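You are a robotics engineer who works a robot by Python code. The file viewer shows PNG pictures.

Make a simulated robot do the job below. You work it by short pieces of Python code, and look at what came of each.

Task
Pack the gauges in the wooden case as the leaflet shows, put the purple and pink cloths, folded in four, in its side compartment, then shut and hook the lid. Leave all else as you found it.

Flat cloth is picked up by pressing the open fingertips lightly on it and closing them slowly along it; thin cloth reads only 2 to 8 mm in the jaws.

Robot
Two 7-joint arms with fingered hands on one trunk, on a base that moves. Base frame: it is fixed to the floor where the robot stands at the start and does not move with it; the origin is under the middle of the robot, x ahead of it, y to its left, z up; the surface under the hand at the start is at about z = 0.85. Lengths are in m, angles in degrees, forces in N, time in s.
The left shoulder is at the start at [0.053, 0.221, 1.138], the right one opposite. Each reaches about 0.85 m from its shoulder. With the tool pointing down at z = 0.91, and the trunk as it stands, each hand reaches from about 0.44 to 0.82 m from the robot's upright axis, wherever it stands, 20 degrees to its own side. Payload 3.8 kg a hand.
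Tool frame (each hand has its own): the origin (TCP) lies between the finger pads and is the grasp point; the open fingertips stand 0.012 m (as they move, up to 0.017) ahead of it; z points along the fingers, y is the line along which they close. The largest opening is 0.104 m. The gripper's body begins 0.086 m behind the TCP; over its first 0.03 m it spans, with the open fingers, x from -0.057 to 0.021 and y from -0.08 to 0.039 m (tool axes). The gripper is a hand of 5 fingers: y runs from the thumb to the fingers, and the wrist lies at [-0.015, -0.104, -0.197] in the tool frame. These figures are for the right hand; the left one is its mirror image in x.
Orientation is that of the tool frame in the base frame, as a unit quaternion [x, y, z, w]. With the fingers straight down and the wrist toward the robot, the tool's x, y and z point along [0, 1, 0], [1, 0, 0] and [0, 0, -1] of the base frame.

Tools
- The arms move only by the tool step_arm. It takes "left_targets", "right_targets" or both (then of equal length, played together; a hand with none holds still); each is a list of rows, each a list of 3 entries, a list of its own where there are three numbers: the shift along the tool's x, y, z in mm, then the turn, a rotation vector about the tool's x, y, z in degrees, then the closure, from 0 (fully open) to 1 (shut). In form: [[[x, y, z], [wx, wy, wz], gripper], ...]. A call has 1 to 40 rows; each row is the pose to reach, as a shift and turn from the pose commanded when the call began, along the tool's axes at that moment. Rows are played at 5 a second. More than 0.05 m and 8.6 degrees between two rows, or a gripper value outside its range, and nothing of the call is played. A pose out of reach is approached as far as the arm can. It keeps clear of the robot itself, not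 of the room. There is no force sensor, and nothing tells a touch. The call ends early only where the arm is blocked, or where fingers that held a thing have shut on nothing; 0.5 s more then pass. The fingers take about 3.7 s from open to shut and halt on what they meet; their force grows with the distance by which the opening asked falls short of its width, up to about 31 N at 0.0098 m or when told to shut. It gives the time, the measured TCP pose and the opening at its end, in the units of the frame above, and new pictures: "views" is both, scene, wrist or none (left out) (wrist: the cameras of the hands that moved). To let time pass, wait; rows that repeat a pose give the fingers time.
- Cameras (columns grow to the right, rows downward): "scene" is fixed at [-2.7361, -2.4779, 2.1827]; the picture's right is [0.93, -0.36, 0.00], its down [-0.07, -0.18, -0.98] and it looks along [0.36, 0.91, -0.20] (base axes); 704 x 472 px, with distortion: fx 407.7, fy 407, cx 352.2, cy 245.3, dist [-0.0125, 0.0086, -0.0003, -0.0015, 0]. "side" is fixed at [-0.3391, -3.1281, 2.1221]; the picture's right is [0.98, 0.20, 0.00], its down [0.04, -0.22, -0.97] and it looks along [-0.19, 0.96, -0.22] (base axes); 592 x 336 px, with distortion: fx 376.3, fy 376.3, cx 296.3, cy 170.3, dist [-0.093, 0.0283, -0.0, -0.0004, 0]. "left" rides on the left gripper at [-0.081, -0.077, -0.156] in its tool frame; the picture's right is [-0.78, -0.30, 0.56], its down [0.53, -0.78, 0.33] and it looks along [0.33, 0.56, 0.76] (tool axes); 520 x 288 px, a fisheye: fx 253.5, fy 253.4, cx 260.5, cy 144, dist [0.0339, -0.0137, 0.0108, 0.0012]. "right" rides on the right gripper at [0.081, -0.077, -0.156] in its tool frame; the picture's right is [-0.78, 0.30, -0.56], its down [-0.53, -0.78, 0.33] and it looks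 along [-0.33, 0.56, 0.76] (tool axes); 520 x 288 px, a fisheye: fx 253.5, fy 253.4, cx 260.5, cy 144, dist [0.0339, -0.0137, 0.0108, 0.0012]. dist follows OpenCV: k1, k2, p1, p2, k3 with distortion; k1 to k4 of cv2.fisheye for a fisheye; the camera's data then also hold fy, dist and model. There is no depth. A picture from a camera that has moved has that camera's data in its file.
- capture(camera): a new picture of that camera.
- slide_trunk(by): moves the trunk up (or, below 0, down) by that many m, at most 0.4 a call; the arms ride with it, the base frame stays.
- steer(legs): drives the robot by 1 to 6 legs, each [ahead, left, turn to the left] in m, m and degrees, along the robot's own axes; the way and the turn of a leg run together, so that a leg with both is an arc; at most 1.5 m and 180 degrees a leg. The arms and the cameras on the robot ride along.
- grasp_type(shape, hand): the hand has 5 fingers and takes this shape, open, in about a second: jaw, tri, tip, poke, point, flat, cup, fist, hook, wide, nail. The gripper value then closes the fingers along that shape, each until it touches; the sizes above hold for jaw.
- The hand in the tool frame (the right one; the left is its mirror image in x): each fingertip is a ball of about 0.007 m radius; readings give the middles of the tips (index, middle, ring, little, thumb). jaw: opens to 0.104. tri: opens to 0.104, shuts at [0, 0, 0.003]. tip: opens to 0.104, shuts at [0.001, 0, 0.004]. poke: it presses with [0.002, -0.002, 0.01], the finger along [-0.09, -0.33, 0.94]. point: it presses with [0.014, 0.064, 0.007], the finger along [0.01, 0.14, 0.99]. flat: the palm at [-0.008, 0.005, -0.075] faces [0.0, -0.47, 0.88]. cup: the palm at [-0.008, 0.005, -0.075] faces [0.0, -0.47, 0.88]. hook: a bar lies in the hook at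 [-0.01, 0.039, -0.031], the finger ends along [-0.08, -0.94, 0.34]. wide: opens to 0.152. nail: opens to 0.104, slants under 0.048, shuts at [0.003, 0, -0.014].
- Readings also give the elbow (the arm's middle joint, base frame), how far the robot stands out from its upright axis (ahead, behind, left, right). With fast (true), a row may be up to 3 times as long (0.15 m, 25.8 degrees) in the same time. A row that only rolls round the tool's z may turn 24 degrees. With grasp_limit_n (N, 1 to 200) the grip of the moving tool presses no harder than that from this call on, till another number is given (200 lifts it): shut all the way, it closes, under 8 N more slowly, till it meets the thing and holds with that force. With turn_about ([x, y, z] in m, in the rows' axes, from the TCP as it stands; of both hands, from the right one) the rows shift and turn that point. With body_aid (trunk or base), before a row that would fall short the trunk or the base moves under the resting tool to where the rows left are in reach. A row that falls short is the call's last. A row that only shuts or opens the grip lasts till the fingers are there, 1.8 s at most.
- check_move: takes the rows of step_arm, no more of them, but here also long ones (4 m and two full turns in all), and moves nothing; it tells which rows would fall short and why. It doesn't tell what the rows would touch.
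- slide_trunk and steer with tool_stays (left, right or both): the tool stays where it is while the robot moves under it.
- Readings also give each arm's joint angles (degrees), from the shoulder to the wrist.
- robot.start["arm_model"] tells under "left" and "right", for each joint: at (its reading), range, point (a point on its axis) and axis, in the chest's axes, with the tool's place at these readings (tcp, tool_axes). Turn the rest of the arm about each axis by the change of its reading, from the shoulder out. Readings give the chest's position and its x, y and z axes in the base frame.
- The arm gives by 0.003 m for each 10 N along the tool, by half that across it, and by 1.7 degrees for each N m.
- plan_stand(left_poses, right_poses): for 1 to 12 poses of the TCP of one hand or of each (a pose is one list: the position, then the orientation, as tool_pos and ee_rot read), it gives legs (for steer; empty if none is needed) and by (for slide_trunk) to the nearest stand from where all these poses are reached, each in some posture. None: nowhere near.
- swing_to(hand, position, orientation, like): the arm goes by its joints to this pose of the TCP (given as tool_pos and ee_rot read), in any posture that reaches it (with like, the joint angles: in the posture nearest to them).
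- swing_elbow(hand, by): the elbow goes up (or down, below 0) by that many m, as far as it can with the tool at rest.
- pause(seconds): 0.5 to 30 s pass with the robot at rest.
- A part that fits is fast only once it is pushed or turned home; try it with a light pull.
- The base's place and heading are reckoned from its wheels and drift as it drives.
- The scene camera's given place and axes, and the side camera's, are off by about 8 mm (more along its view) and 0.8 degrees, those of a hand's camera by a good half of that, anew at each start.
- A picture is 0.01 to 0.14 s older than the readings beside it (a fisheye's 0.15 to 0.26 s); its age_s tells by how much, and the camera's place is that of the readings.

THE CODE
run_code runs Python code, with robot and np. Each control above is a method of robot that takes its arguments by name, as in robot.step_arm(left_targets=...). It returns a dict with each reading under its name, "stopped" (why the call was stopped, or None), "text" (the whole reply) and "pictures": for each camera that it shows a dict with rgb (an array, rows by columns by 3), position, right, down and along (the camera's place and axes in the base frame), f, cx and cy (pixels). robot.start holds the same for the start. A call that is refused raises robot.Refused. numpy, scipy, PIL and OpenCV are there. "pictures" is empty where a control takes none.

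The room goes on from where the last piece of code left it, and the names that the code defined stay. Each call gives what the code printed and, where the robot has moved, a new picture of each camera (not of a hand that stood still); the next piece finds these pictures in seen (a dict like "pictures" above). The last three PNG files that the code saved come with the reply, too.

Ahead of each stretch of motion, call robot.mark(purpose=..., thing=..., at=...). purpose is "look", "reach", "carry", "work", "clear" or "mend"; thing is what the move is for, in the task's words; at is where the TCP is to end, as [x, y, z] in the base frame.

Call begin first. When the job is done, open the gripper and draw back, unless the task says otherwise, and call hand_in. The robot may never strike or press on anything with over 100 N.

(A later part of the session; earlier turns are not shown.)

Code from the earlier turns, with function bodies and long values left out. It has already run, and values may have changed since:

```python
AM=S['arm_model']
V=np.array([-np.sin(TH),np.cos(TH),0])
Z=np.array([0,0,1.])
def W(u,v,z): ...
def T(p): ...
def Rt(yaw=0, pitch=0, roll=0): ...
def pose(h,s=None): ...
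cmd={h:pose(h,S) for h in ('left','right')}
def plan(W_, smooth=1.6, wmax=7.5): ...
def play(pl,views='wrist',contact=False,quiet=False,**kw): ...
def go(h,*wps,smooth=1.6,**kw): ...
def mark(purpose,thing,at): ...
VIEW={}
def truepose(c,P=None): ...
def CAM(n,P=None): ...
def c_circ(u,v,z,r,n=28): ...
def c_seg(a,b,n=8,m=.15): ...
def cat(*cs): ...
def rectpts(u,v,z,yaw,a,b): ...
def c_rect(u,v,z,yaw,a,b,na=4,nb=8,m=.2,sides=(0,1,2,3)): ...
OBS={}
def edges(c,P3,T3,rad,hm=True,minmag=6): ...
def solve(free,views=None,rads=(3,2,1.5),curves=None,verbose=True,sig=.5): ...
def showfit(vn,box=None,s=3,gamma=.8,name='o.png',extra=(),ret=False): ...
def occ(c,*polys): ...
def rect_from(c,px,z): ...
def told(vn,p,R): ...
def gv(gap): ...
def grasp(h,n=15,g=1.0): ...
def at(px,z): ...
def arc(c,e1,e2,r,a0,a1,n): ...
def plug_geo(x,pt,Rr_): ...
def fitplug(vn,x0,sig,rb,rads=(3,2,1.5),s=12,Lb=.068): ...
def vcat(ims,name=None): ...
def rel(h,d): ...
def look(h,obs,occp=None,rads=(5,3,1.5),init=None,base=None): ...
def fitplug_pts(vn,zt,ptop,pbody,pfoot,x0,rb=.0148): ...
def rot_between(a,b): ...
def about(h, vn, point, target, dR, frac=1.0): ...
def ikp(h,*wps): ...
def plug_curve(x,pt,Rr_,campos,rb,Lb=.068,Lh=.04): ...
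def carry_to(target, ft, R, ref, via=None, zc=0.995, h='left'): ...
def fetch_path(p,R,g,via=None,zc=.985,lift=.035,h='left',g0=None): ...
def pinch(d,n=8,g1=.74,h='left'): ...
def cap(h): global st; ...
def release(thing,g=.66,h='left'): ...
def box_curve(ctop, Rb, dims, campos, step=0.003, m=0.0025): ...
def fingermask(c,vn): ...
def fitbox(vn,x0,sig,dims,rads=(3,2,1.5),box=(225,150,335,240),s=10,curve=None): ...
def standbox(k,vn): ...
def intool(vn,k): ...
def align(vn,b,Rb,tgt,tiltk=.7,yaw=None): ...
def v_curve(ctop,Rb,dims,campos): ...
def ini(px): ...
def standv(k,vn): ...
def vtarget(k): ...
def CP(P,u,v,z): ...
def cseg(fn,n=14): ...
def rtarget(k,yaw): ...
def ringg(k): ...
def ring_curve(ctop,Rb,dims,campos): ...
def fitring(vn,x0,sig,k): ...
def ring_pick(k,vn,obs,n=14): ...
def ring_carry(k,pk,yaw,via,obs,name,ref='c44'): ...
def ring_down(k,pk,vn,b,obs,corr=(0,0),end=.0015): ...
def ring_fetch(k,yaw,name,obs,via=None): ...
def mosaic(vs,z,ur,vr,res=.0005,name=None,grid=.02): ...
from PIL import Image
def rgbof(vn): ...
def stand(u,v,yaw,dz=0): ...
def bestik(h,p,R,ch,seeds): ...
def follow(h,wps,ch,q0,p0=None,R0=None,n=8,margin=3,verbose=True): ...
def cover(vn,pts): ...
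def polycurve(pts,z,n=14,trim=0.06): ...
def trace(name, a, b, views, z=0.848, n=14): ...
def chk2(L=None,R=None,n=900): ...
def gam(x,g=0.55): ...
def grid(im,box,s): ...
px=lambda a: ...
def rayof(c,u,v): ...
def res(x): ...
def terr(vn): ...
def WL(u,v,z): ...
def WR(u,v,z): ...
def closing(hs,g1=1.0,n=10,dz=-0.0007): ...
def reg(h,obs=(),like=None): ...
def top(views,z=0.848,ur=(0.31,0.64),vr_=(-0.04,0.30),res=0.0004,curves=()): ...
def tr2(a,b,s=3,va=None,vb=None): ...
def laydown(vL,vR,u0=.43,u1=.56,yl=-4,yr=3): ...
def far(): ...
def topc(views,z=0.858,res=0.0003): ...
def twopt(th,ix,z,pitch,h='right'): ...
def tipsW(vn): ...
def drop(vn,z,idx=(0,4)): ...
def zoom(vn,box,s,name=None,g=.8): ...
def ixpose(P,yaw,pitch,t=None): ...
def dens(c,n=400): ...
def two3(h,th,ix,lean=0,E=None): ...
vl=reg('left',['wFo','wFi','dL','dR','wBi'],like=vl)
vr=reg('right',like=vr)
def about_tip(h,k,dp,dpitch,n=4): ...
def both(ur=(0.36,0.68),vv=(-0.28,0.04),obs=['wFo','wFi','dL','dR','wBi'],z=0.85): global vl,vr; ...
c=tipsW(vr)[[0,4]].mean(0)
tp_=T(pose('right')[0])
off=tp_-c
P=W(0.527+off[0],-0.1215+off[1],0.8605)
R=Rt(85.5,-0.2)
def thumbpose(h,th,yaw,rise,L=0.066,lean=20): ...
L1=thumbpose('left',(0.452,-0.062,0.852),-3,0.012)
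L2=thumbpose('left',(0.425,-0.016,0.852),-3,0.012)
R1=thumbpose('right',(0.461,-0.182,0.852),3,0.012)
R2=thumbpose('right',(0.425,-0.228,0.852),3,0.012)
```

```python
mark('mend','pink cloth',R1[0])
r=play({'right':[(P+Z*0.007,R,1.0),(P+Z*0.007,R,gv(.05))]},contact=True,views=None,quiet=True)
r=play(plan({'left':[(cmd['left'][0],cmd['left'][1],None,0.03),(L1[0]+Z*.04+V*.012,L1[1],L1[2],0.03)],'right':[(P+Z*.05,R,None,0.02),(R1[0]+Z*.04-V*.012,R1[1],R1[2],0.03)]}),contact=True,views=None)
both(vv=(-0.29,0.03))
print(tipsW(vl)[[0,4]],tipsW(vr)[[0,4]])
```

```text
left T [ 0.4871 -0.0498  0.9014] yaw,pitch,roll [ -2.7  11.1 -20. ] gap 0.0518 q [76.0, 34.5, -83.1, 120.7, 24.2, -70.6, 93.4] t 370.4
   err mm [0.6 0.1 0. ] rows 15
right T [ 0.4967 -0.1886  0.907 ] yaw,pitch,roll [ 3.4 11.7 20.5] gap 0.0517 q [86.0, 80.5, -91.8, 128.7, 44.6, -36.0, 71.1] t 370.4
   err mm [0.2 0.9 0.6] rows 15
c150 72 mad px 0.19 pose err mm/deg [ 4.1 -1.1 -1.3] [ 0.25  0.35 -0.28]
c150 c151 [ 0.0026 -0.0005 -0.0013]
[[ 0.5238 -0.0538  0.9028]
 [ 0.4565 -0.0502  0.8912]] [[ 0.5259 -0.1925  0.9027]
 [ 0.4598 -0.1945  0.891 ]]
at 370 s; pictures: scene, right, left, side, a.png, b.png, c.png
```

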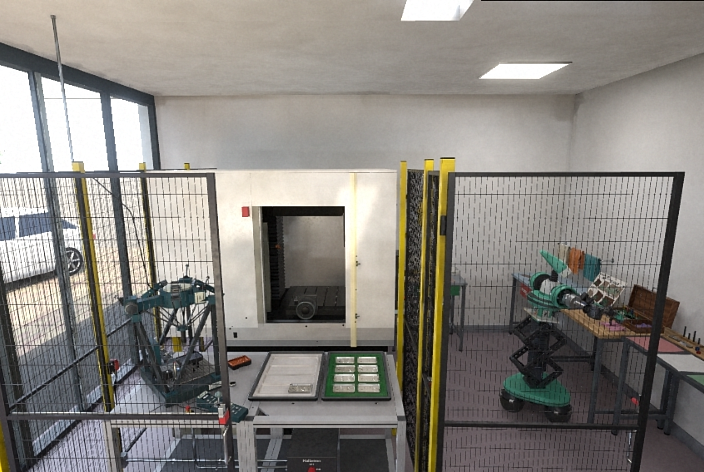

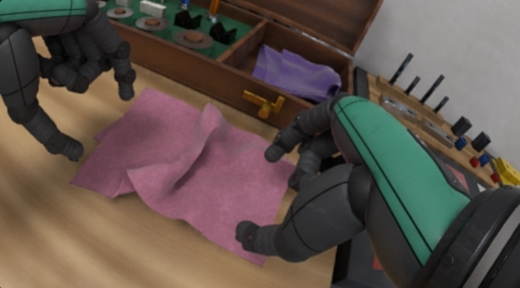

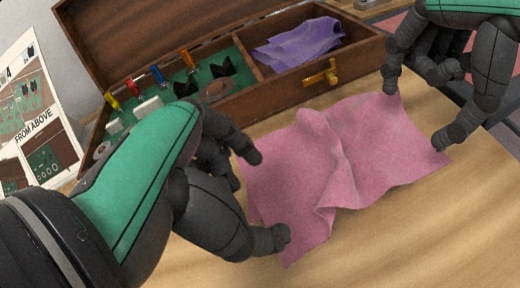

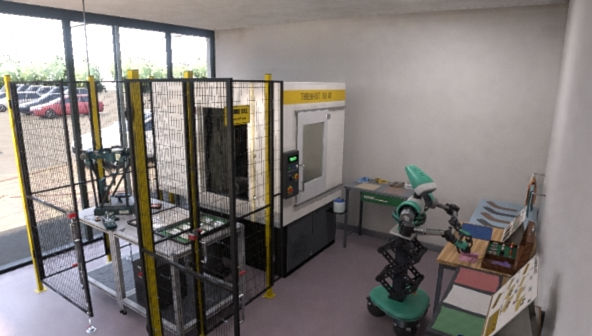

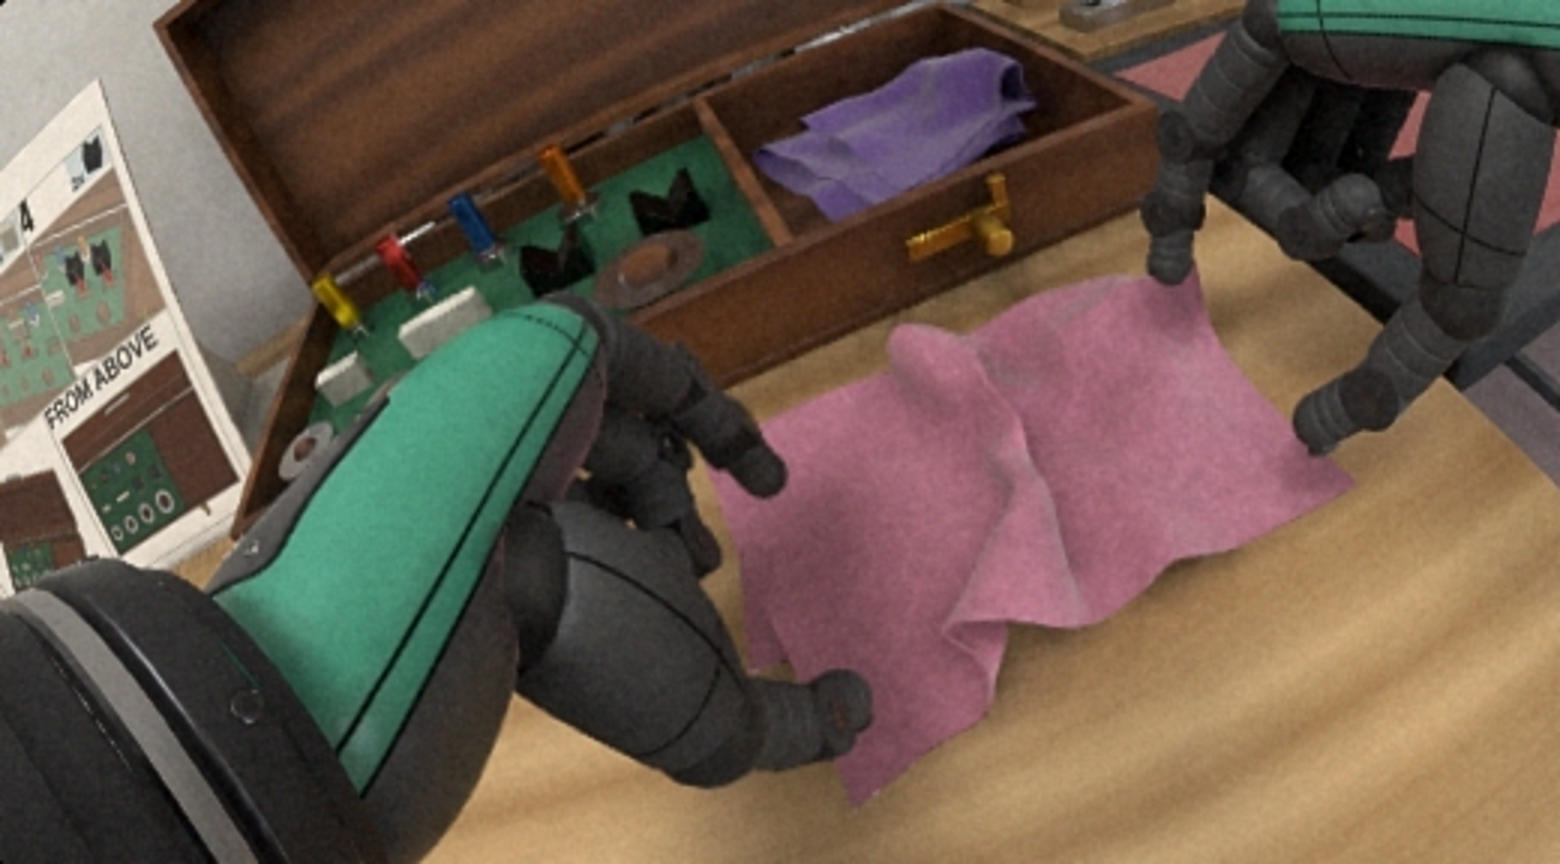

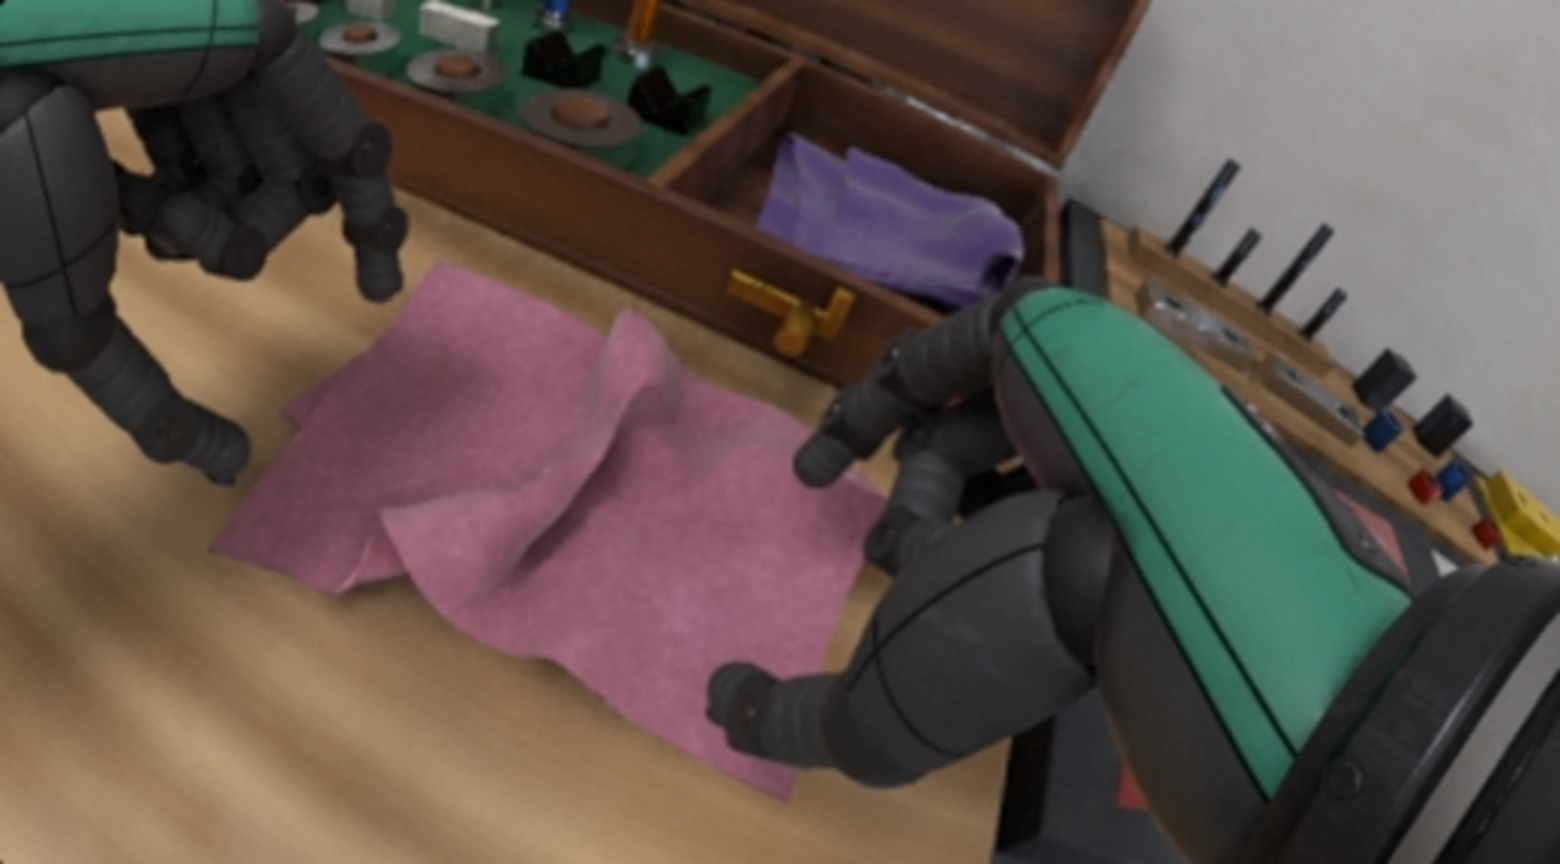

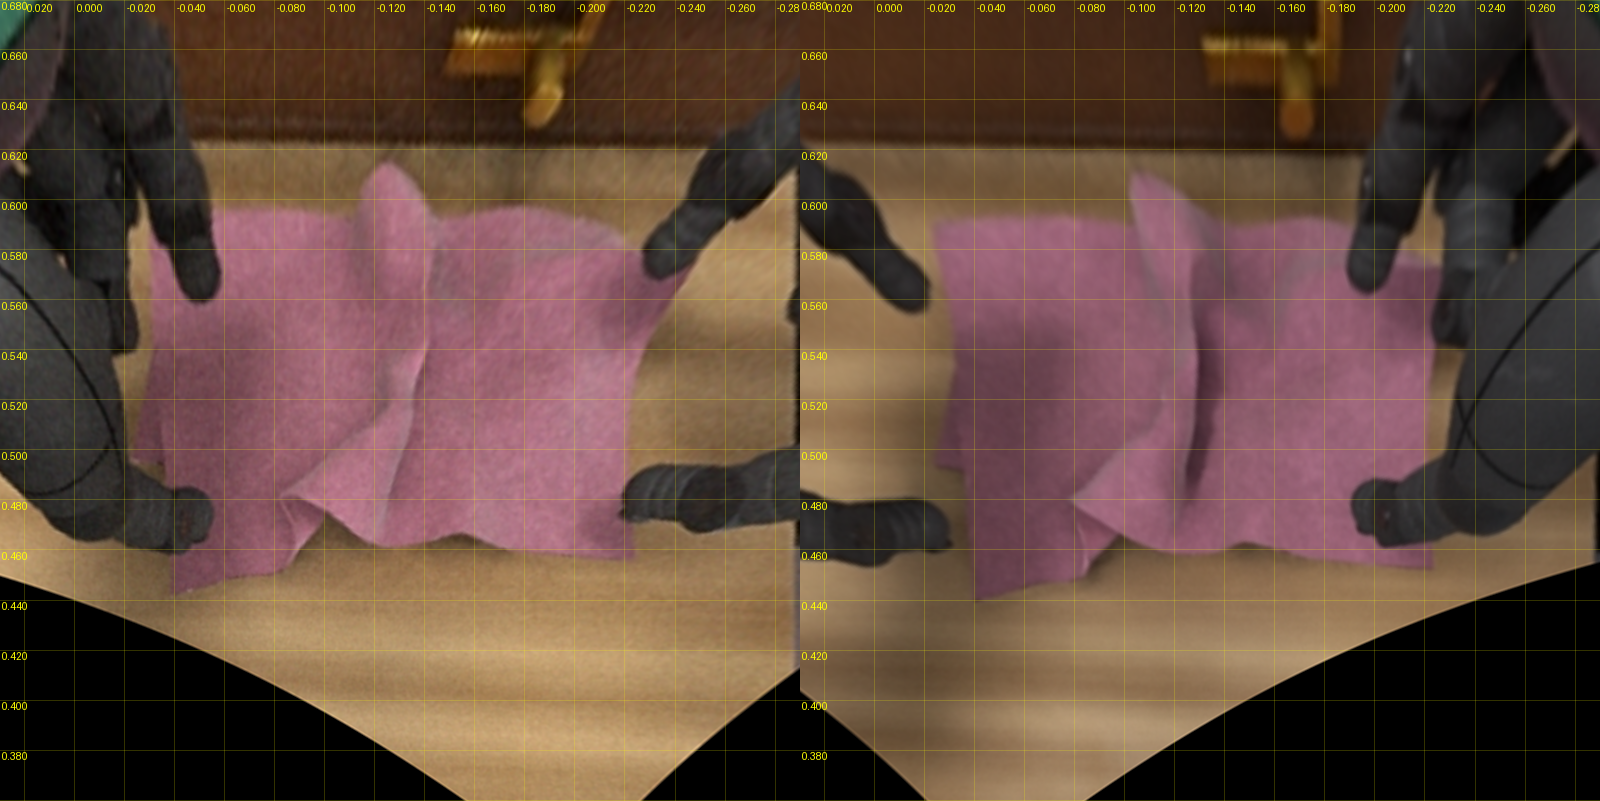

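```python
OBS[vr]=['wFo','wFi','dL','dR','wBi','wRi'];OBS[vl]=['wFo','wFi','dL','dR','wBi','wRi','wLi']
solve(['v'+vr],[vr],rads=(4,2.5,1.5));solve(['v'+vl],[vl],rads=(4,2.5,1.5))
print(terr(vl),terr(vr));print(tipsW(vl)[[0,4]],tipsW(vr)[[0,4]])
for n,a,b in [('topL',(855,808),(208,549)),('botL',(750,672),(281,411)),('topR',(1356,485),(789,801)),('knobend',(1000,243),(790,345)),('crest',(945,630),(382,512))]:
    p,e=tr2(a,b);print(n,T(p),e)
top([vl,vr],0.848,(0.40,0.64),(-0.27,0.0),res=0.00033).save('c.png')
zoom(vr,(160,190,285,275),11,'a.png');zoom(vl,(350,80,465,215),8,'b.png')
VHOOK6=(vl,vr)
```

```text
c151 90 mad px 0.38 pose err mm/deg [-1.7 -7.1 -4.4] [ 0.78  0.25 -0.87]
c150 97 mad px 0.27 pose err mm/deg [ 2.7 -0.8 -0.6] [ 0.09  0.4  -0.35]
[ 0.0012 -0.0002 -0.0006] [-0.0031 -0.0065 -0.0044]
[[ 0.5224 -0.0535  0.9035]
 [ 0.4551 -0.0499  0.8919]] [[ 0.5265 -0.1926  0.9048]
 [ 0.4604 -0.1948  0.8933]]
topL [ 0.441  -0.0384  0.8494] [array([0.2, 0.3]), array([ 0.2, -0.3])]
botL [ 0.496  -0.022   0.8482] [array([0.1, 0.1]), array([ 0.1, -0.1])]
topR [ 0.4552 -0.2243  0.8488] [array([0.2, 0.2]), array([ 0.1, -0.3])]
knobend [ 0.5997 -0.17    0.8793] [array([0.4, 0.8]), array([ 0.3, -0.8])]
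crest [ 0.4771 -0.0821  0.8579] [array([-0.1, -0.3]), array([-0.2,  0.3])]
at 370 s; pictures: c.png, a.png, b.png
```

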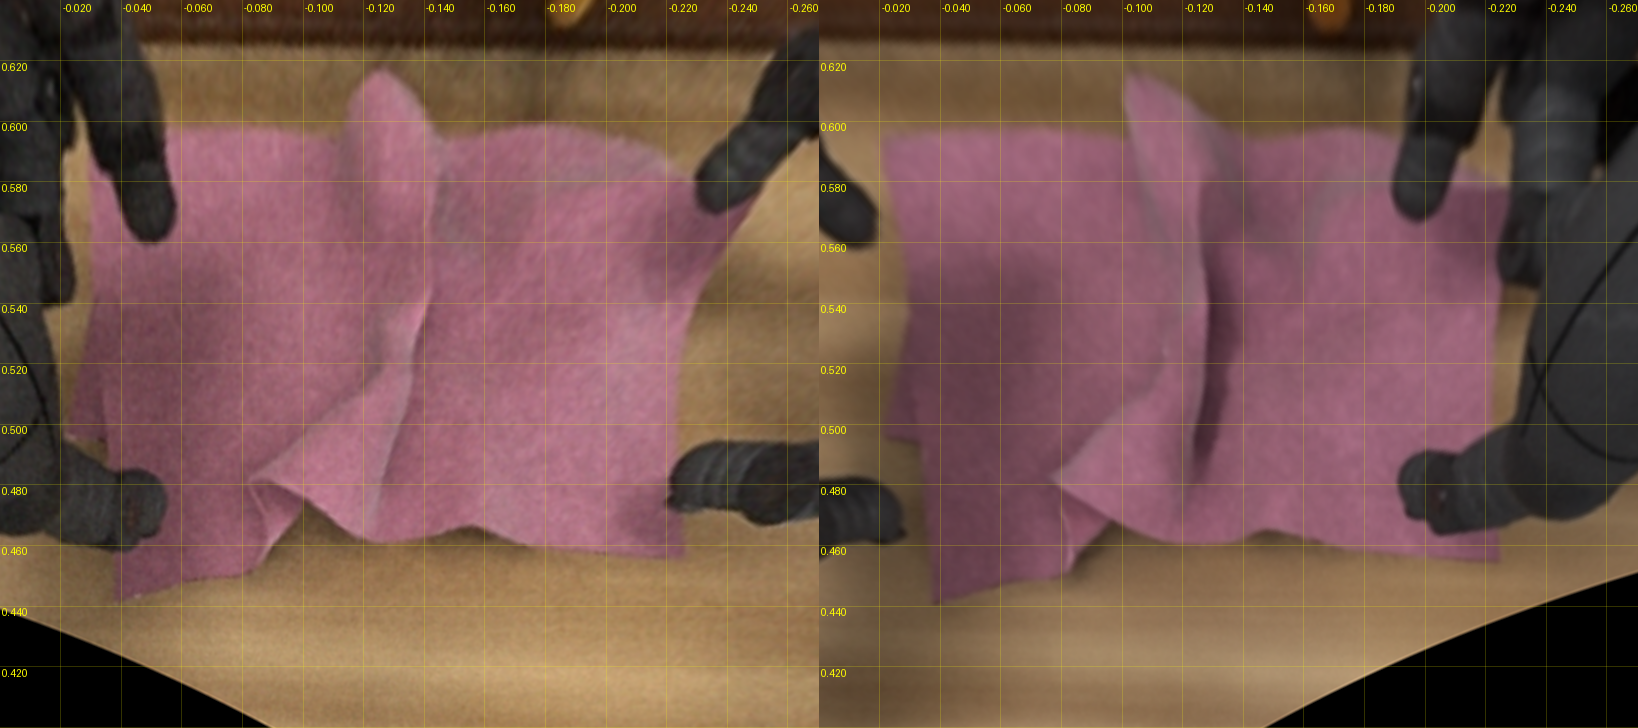

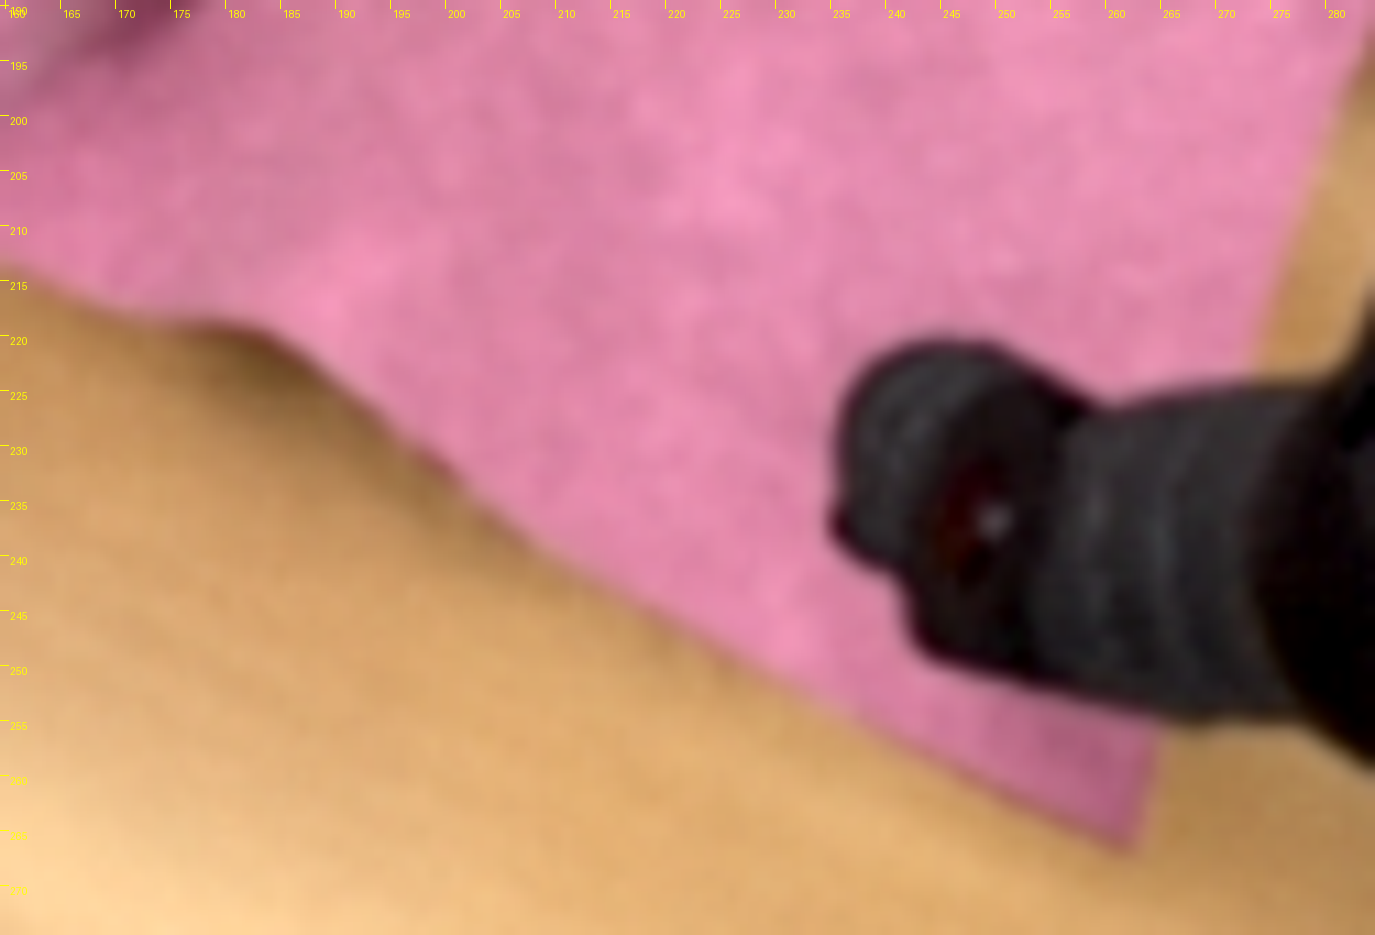

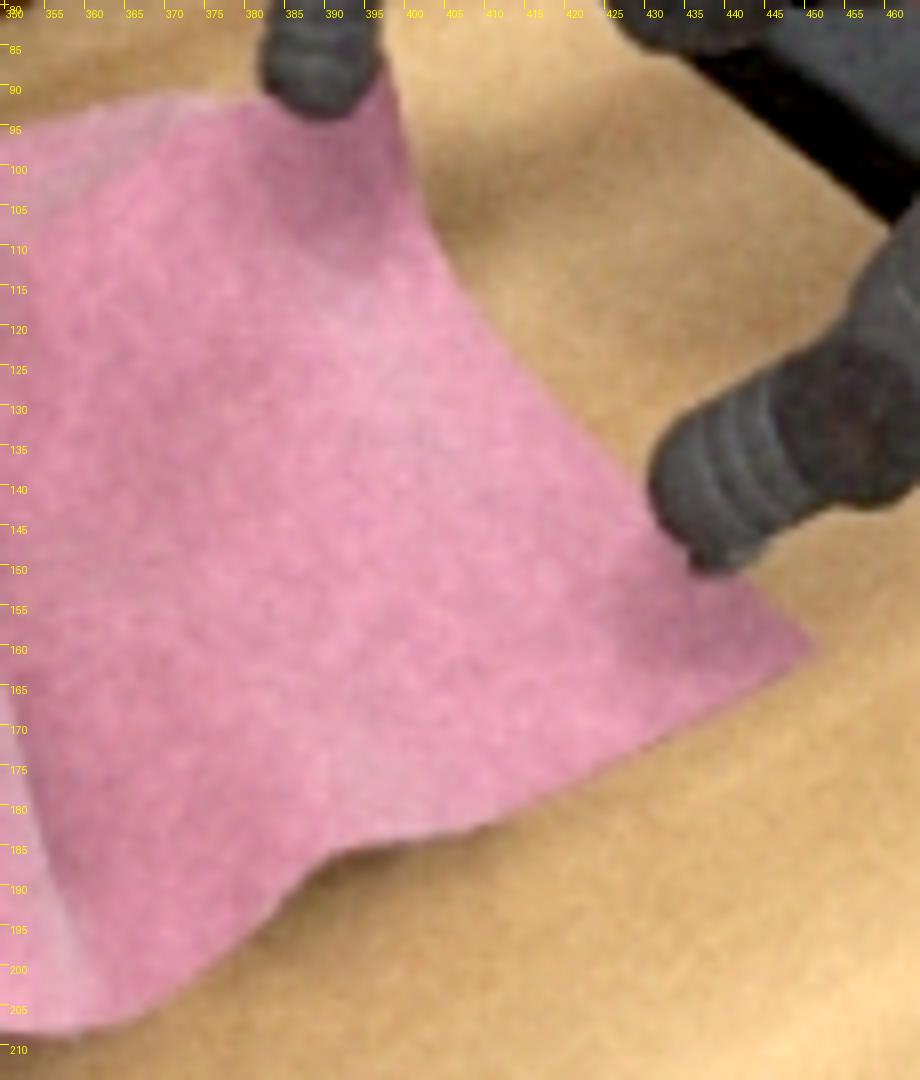

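```python
EL=np.array([0.001,-0.0002,-0.0006]);ER=np.array([-0.003,-0.0065,-0.0044])
L1=thumbpose('left',(0.4535,-0.062,0.8515),-3,0.012);L2=thumbpose('left',(0.424,-0.022,0.8515),-3,0.012)
R1=thumbpose('right',(0.4615,-0.200,0.8520),3,0.012);R2=thumbpose('right',(0.421,-0.229,0.8520),3,0.012)
chk2(L=[L1[:2],L2[:2]],R=[R1[:2],R2[:2]])
mark('mend','pink cloth',R2[0])
r=play(plan({'left':[(L1[0]+Z*.012,L1[1],None,0.012),(L1[0],L1[1],None,0.005)],'right':[(R1[0]+Z*.012,R1[1],None,0.012),(R1[0],R1[1],None,0.005)]}),contact=True,views=None)
eL=(pose('left')[0]-L1[0])[2];eR=(pose('right')[0]-R1[0])[2]
if eL>0.001 and eR>0.001:
    r=play(plan({'left':[(L2[0],L2[1],None,0.007)],'right':[(R2[0],R2[1],None,0.007)]}),contact=True,views=None)
WALLS=['wFo','wFi','dL','dR','wBi','wRi']
def both(ur=(0.38,0.64),vv=(-0.28,0.03),obs=WALLS,z=0.848):
    global vl,vr
    vl=reg('left',obs,like=vl);vr=reg('right',obs,like=vr)
    Image.fromarray(VIEW[vl]['rgb']).resize((1560,864),Image.BICUBIC).save('a.png')
    Image.fromarray(VIEW[vr]['rgb']).resize((1560,864),Image.BICUBIC).save('b.png')
    top([vl,vr],z,ur,vv,res=0.0004).save('c.png');print(vl,vr,terr(vl),terr(vr));print(tipsW(vl)[[0,4]],tipsW(vr)[[0,4]])
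both()
```

```text
every row is in reach
--
left T [ 0.4847 -0.0622  0.8656] yaw,pitch,roll [ -2.8  10.9 -20.2] gap 0.0517 q [72.7, 31.9, -86.1, 117.0, 18.8, -68.1, 95.5] t 372.3
   err mm [-0.3  0.   4.1] rows 7
right T [ 0.496  -0.1922  0.8688] yaw,pitch,roll [ 3.5 11.6 20.6] gap 0.0515 q [80.7, 78.9, -93.3, 125.7, 36.2, -31.8, 75.6] t 372.3
   err mm [-1.   0.8  3. ] rows 7
left T [ 0.4565 -0.0233  0.8667] yaw,pitch,roll [ -2.5  11.  -20.4] gap 0.0531 q [70.4, 41.0, -85.9, 126.6, 16.8, -68.5, 96.4] t 374.6
   err mm [ 1.  -1.   5.2] rows 9
right T [ 0.4568 -0.2202  0.8692] yaw,pitch,roll [ 3.4 11.6 20.7] gap 0.052 q [78.3, 89.2, -93.5, 132.1, 35.6, -27.6, 73.8] t 374.6
   err mm [0.2 1.8 3.4] rows 9
c152 90 mad px 0.18 pose err mm/deg [ 2.8 -0.6 -0.5] [ 0.25  0.28 -0.43]
c153 52 mad px 0.15 pose err mm/deg [-2.5 -6.9 -4.5] [ 0.72  0.24 -0.88]
c152 c153 [ 0.0013 -0.     -0.0005] [-0.0038 -0.0063 -0.0045]
[[ 0.4918 -0.0267  0.8689]
 [ 0.4253 -0.0225  0.8567]] [[ 0.4858 -0.224   0.8669]
 [ 0.4202 -0.225   0.8558]]
at 375 s; pictures: scene, right, left, side, a.png, b.png, c.png
```

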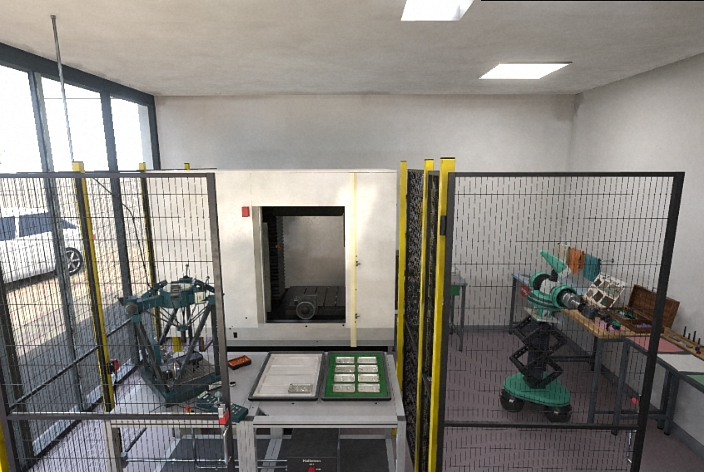

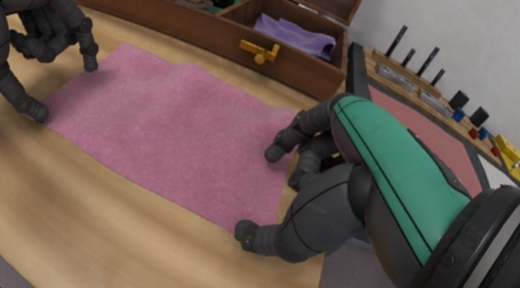

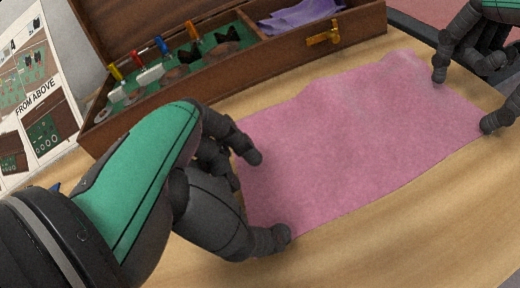

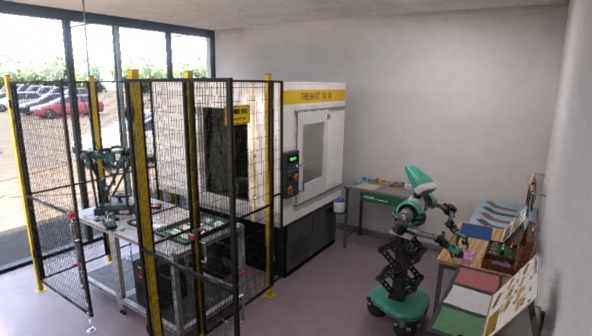

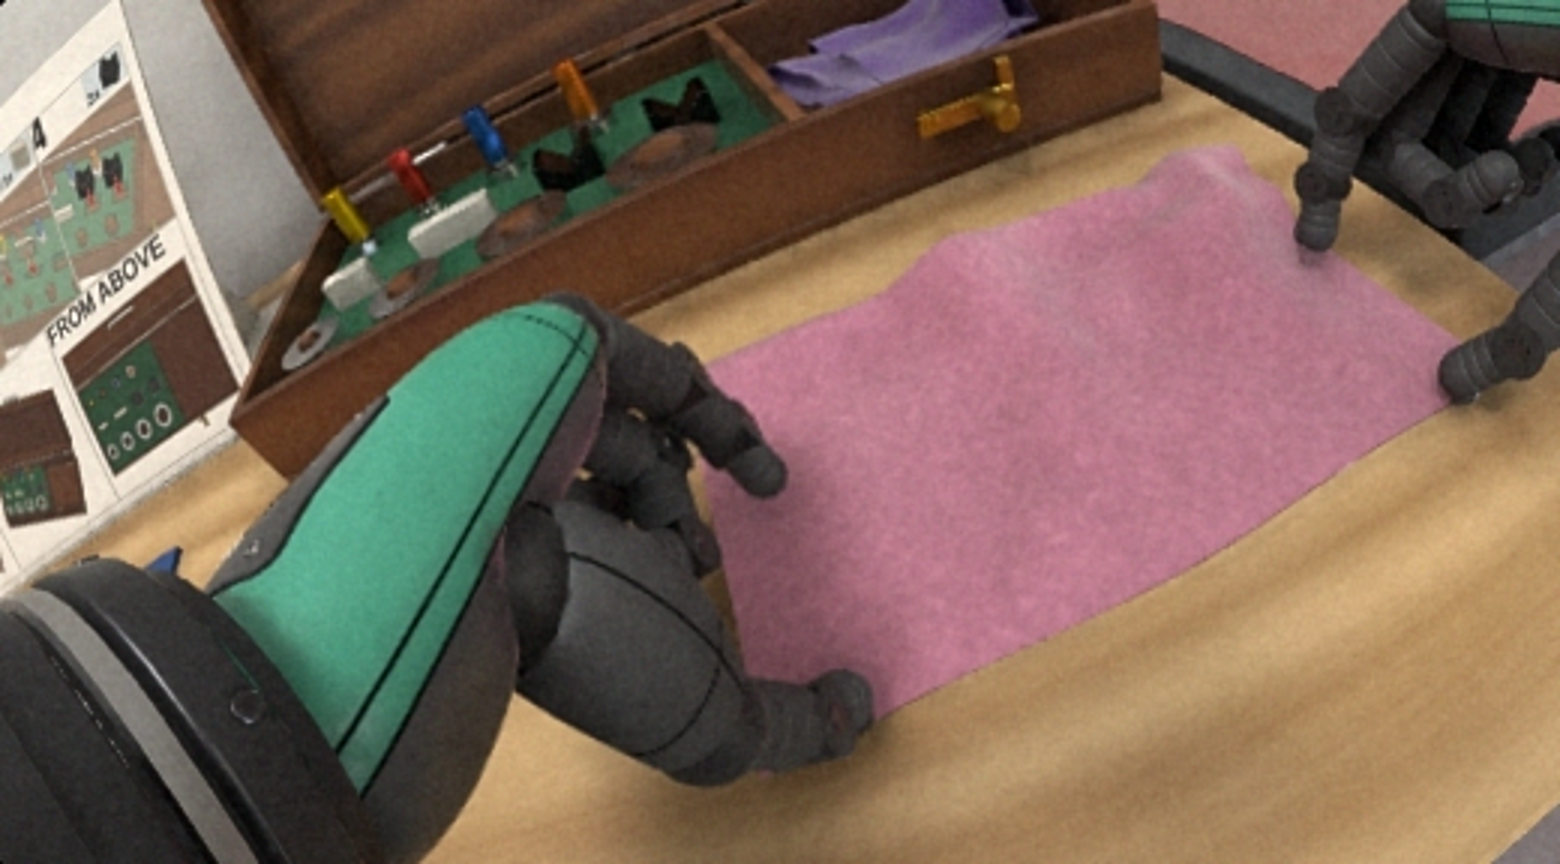

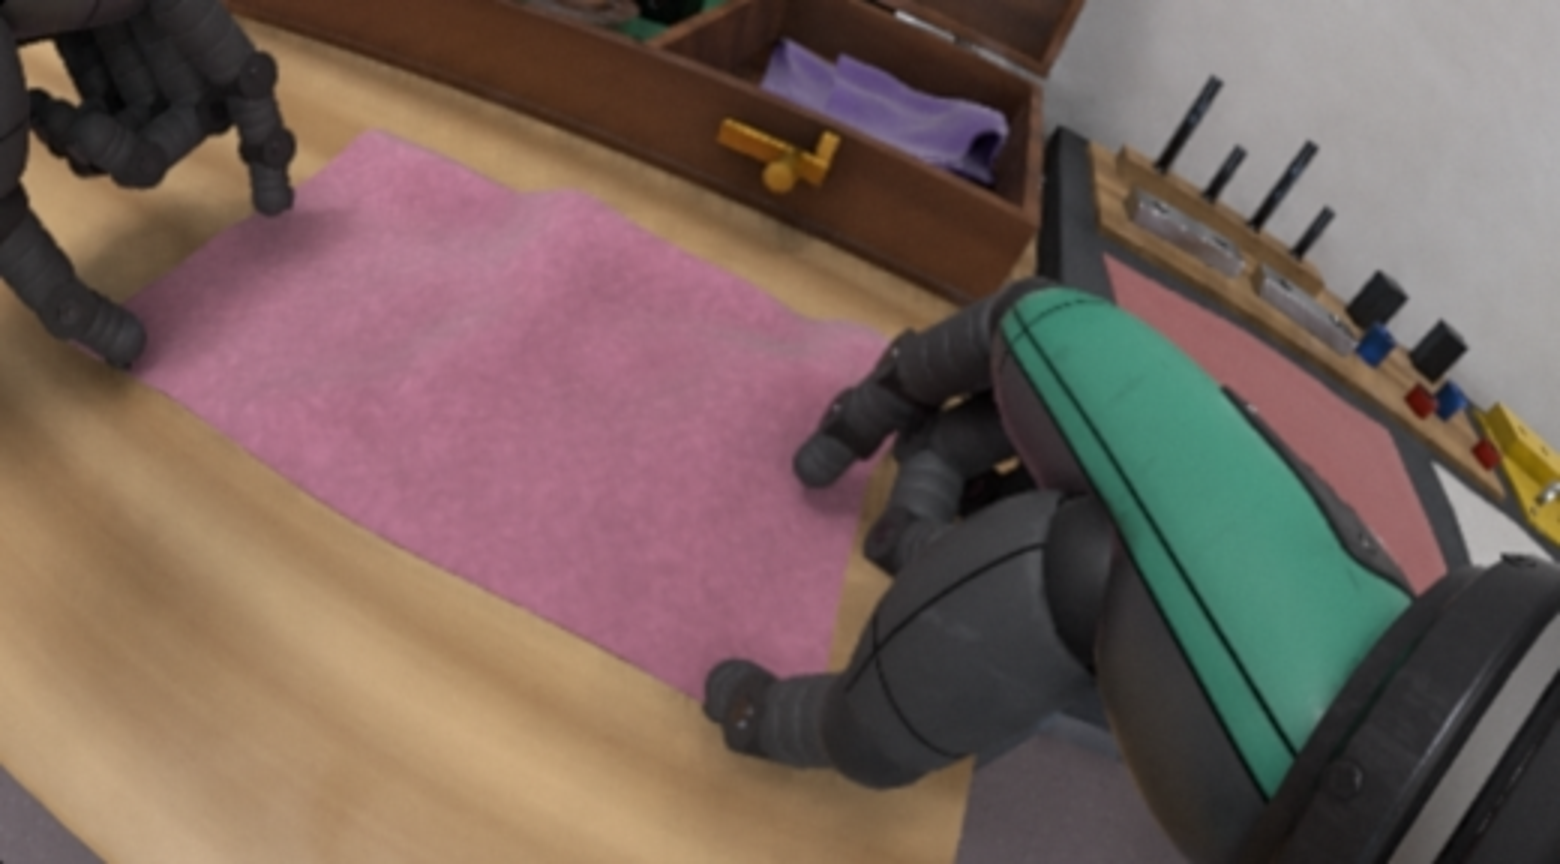

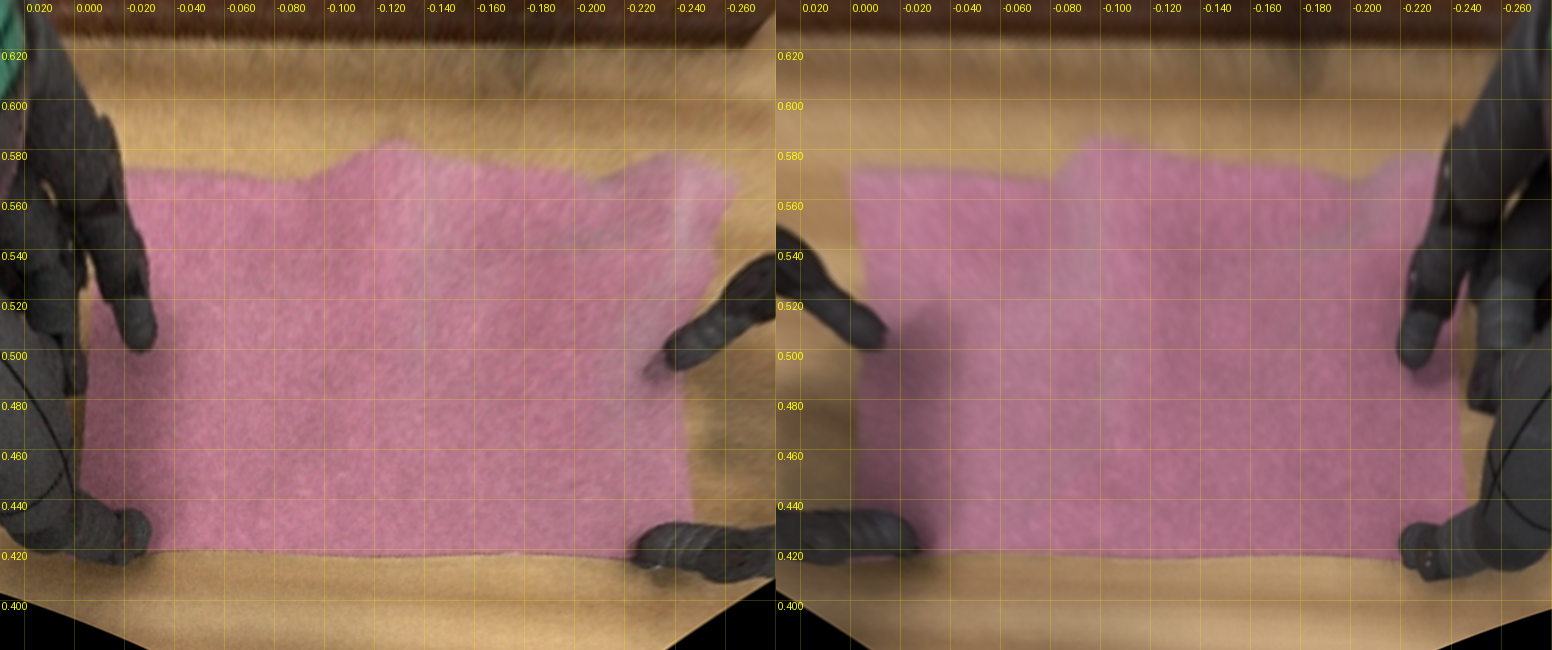

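```python
def hp_(h,ut,zt,ui,zi,v):
    s=1 if h=='right' else -1
    return two3(h,(ut,v,zt),(ui,v+s*0.05*(ui-ut),zi),20*s)
vL_,vR_=-0.0235,-0.2265
pl=plan({'left':[hp_('left',0.425,0.8535,0.490,0.8562,vL_)+(0.01,)],'right':[hp_('right',0.421,0.8535,0.486,0.8562,vR_)+(0.01,)]},smooth=1.0)
for s in np.linspace(0,1,10)[1:]:
    pl['left'].append(hp_('left',0.425+0.035*s,0.8535,0.490,0.8562,vL_));pl['right'].append(hp_('right',0.421+0.035*s,0.8535,0.486,0.8562,vR_))
mark('work','pink cloth',pl['right'][-1][0])
r=play(pl,contact=True,views=None)
both()
```

```text
left T [ 0.4749 -0.0225  0.8591] yaw,pitch,roll [ -2.3   6.6 -19.9] gap 0.0151 q [72.5, 39.5, -84.9, 121.3, 24.7, -66.5, 93.1] t 377.5
   err mm [0.6 0.4 0.3] rows 12
right T [ 0.4738 -0.2195  0.8635] yaw,pitch,roll [ 3.1  6.9 20. ] gap 0.0148 q [79.3, 84.4, -91.3, 127.4, 47.5, -32.3, 65.6] t 377.5
   err mm [-0.5  1.   0.9] rows 12
c154 70 mad px 0.19 pose err mm/deg [ 2.5 -0.7 -1.1] [ 0.31  0.28 -0.45]
c155 33 mad px 0.17 pose err mm/deg [-2.7 -7.5 -4.9] [ 0.68  0.27 -0.96]
c154 c155 [ 0.001  -0.0001 -0.0011] [-0.004  -0.0069 -0.0049]
[[ 0.4831 -0.0252  0.858 ]
 [ 0.4685 -0.0239  0.8592]] [[ 0.484  -0.2245  0.8566]
 [ 0.4575 -0.2265  0.8556]]
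at 377 s; pictures: scene, right, left, side, a.png, b.png, c.png
```

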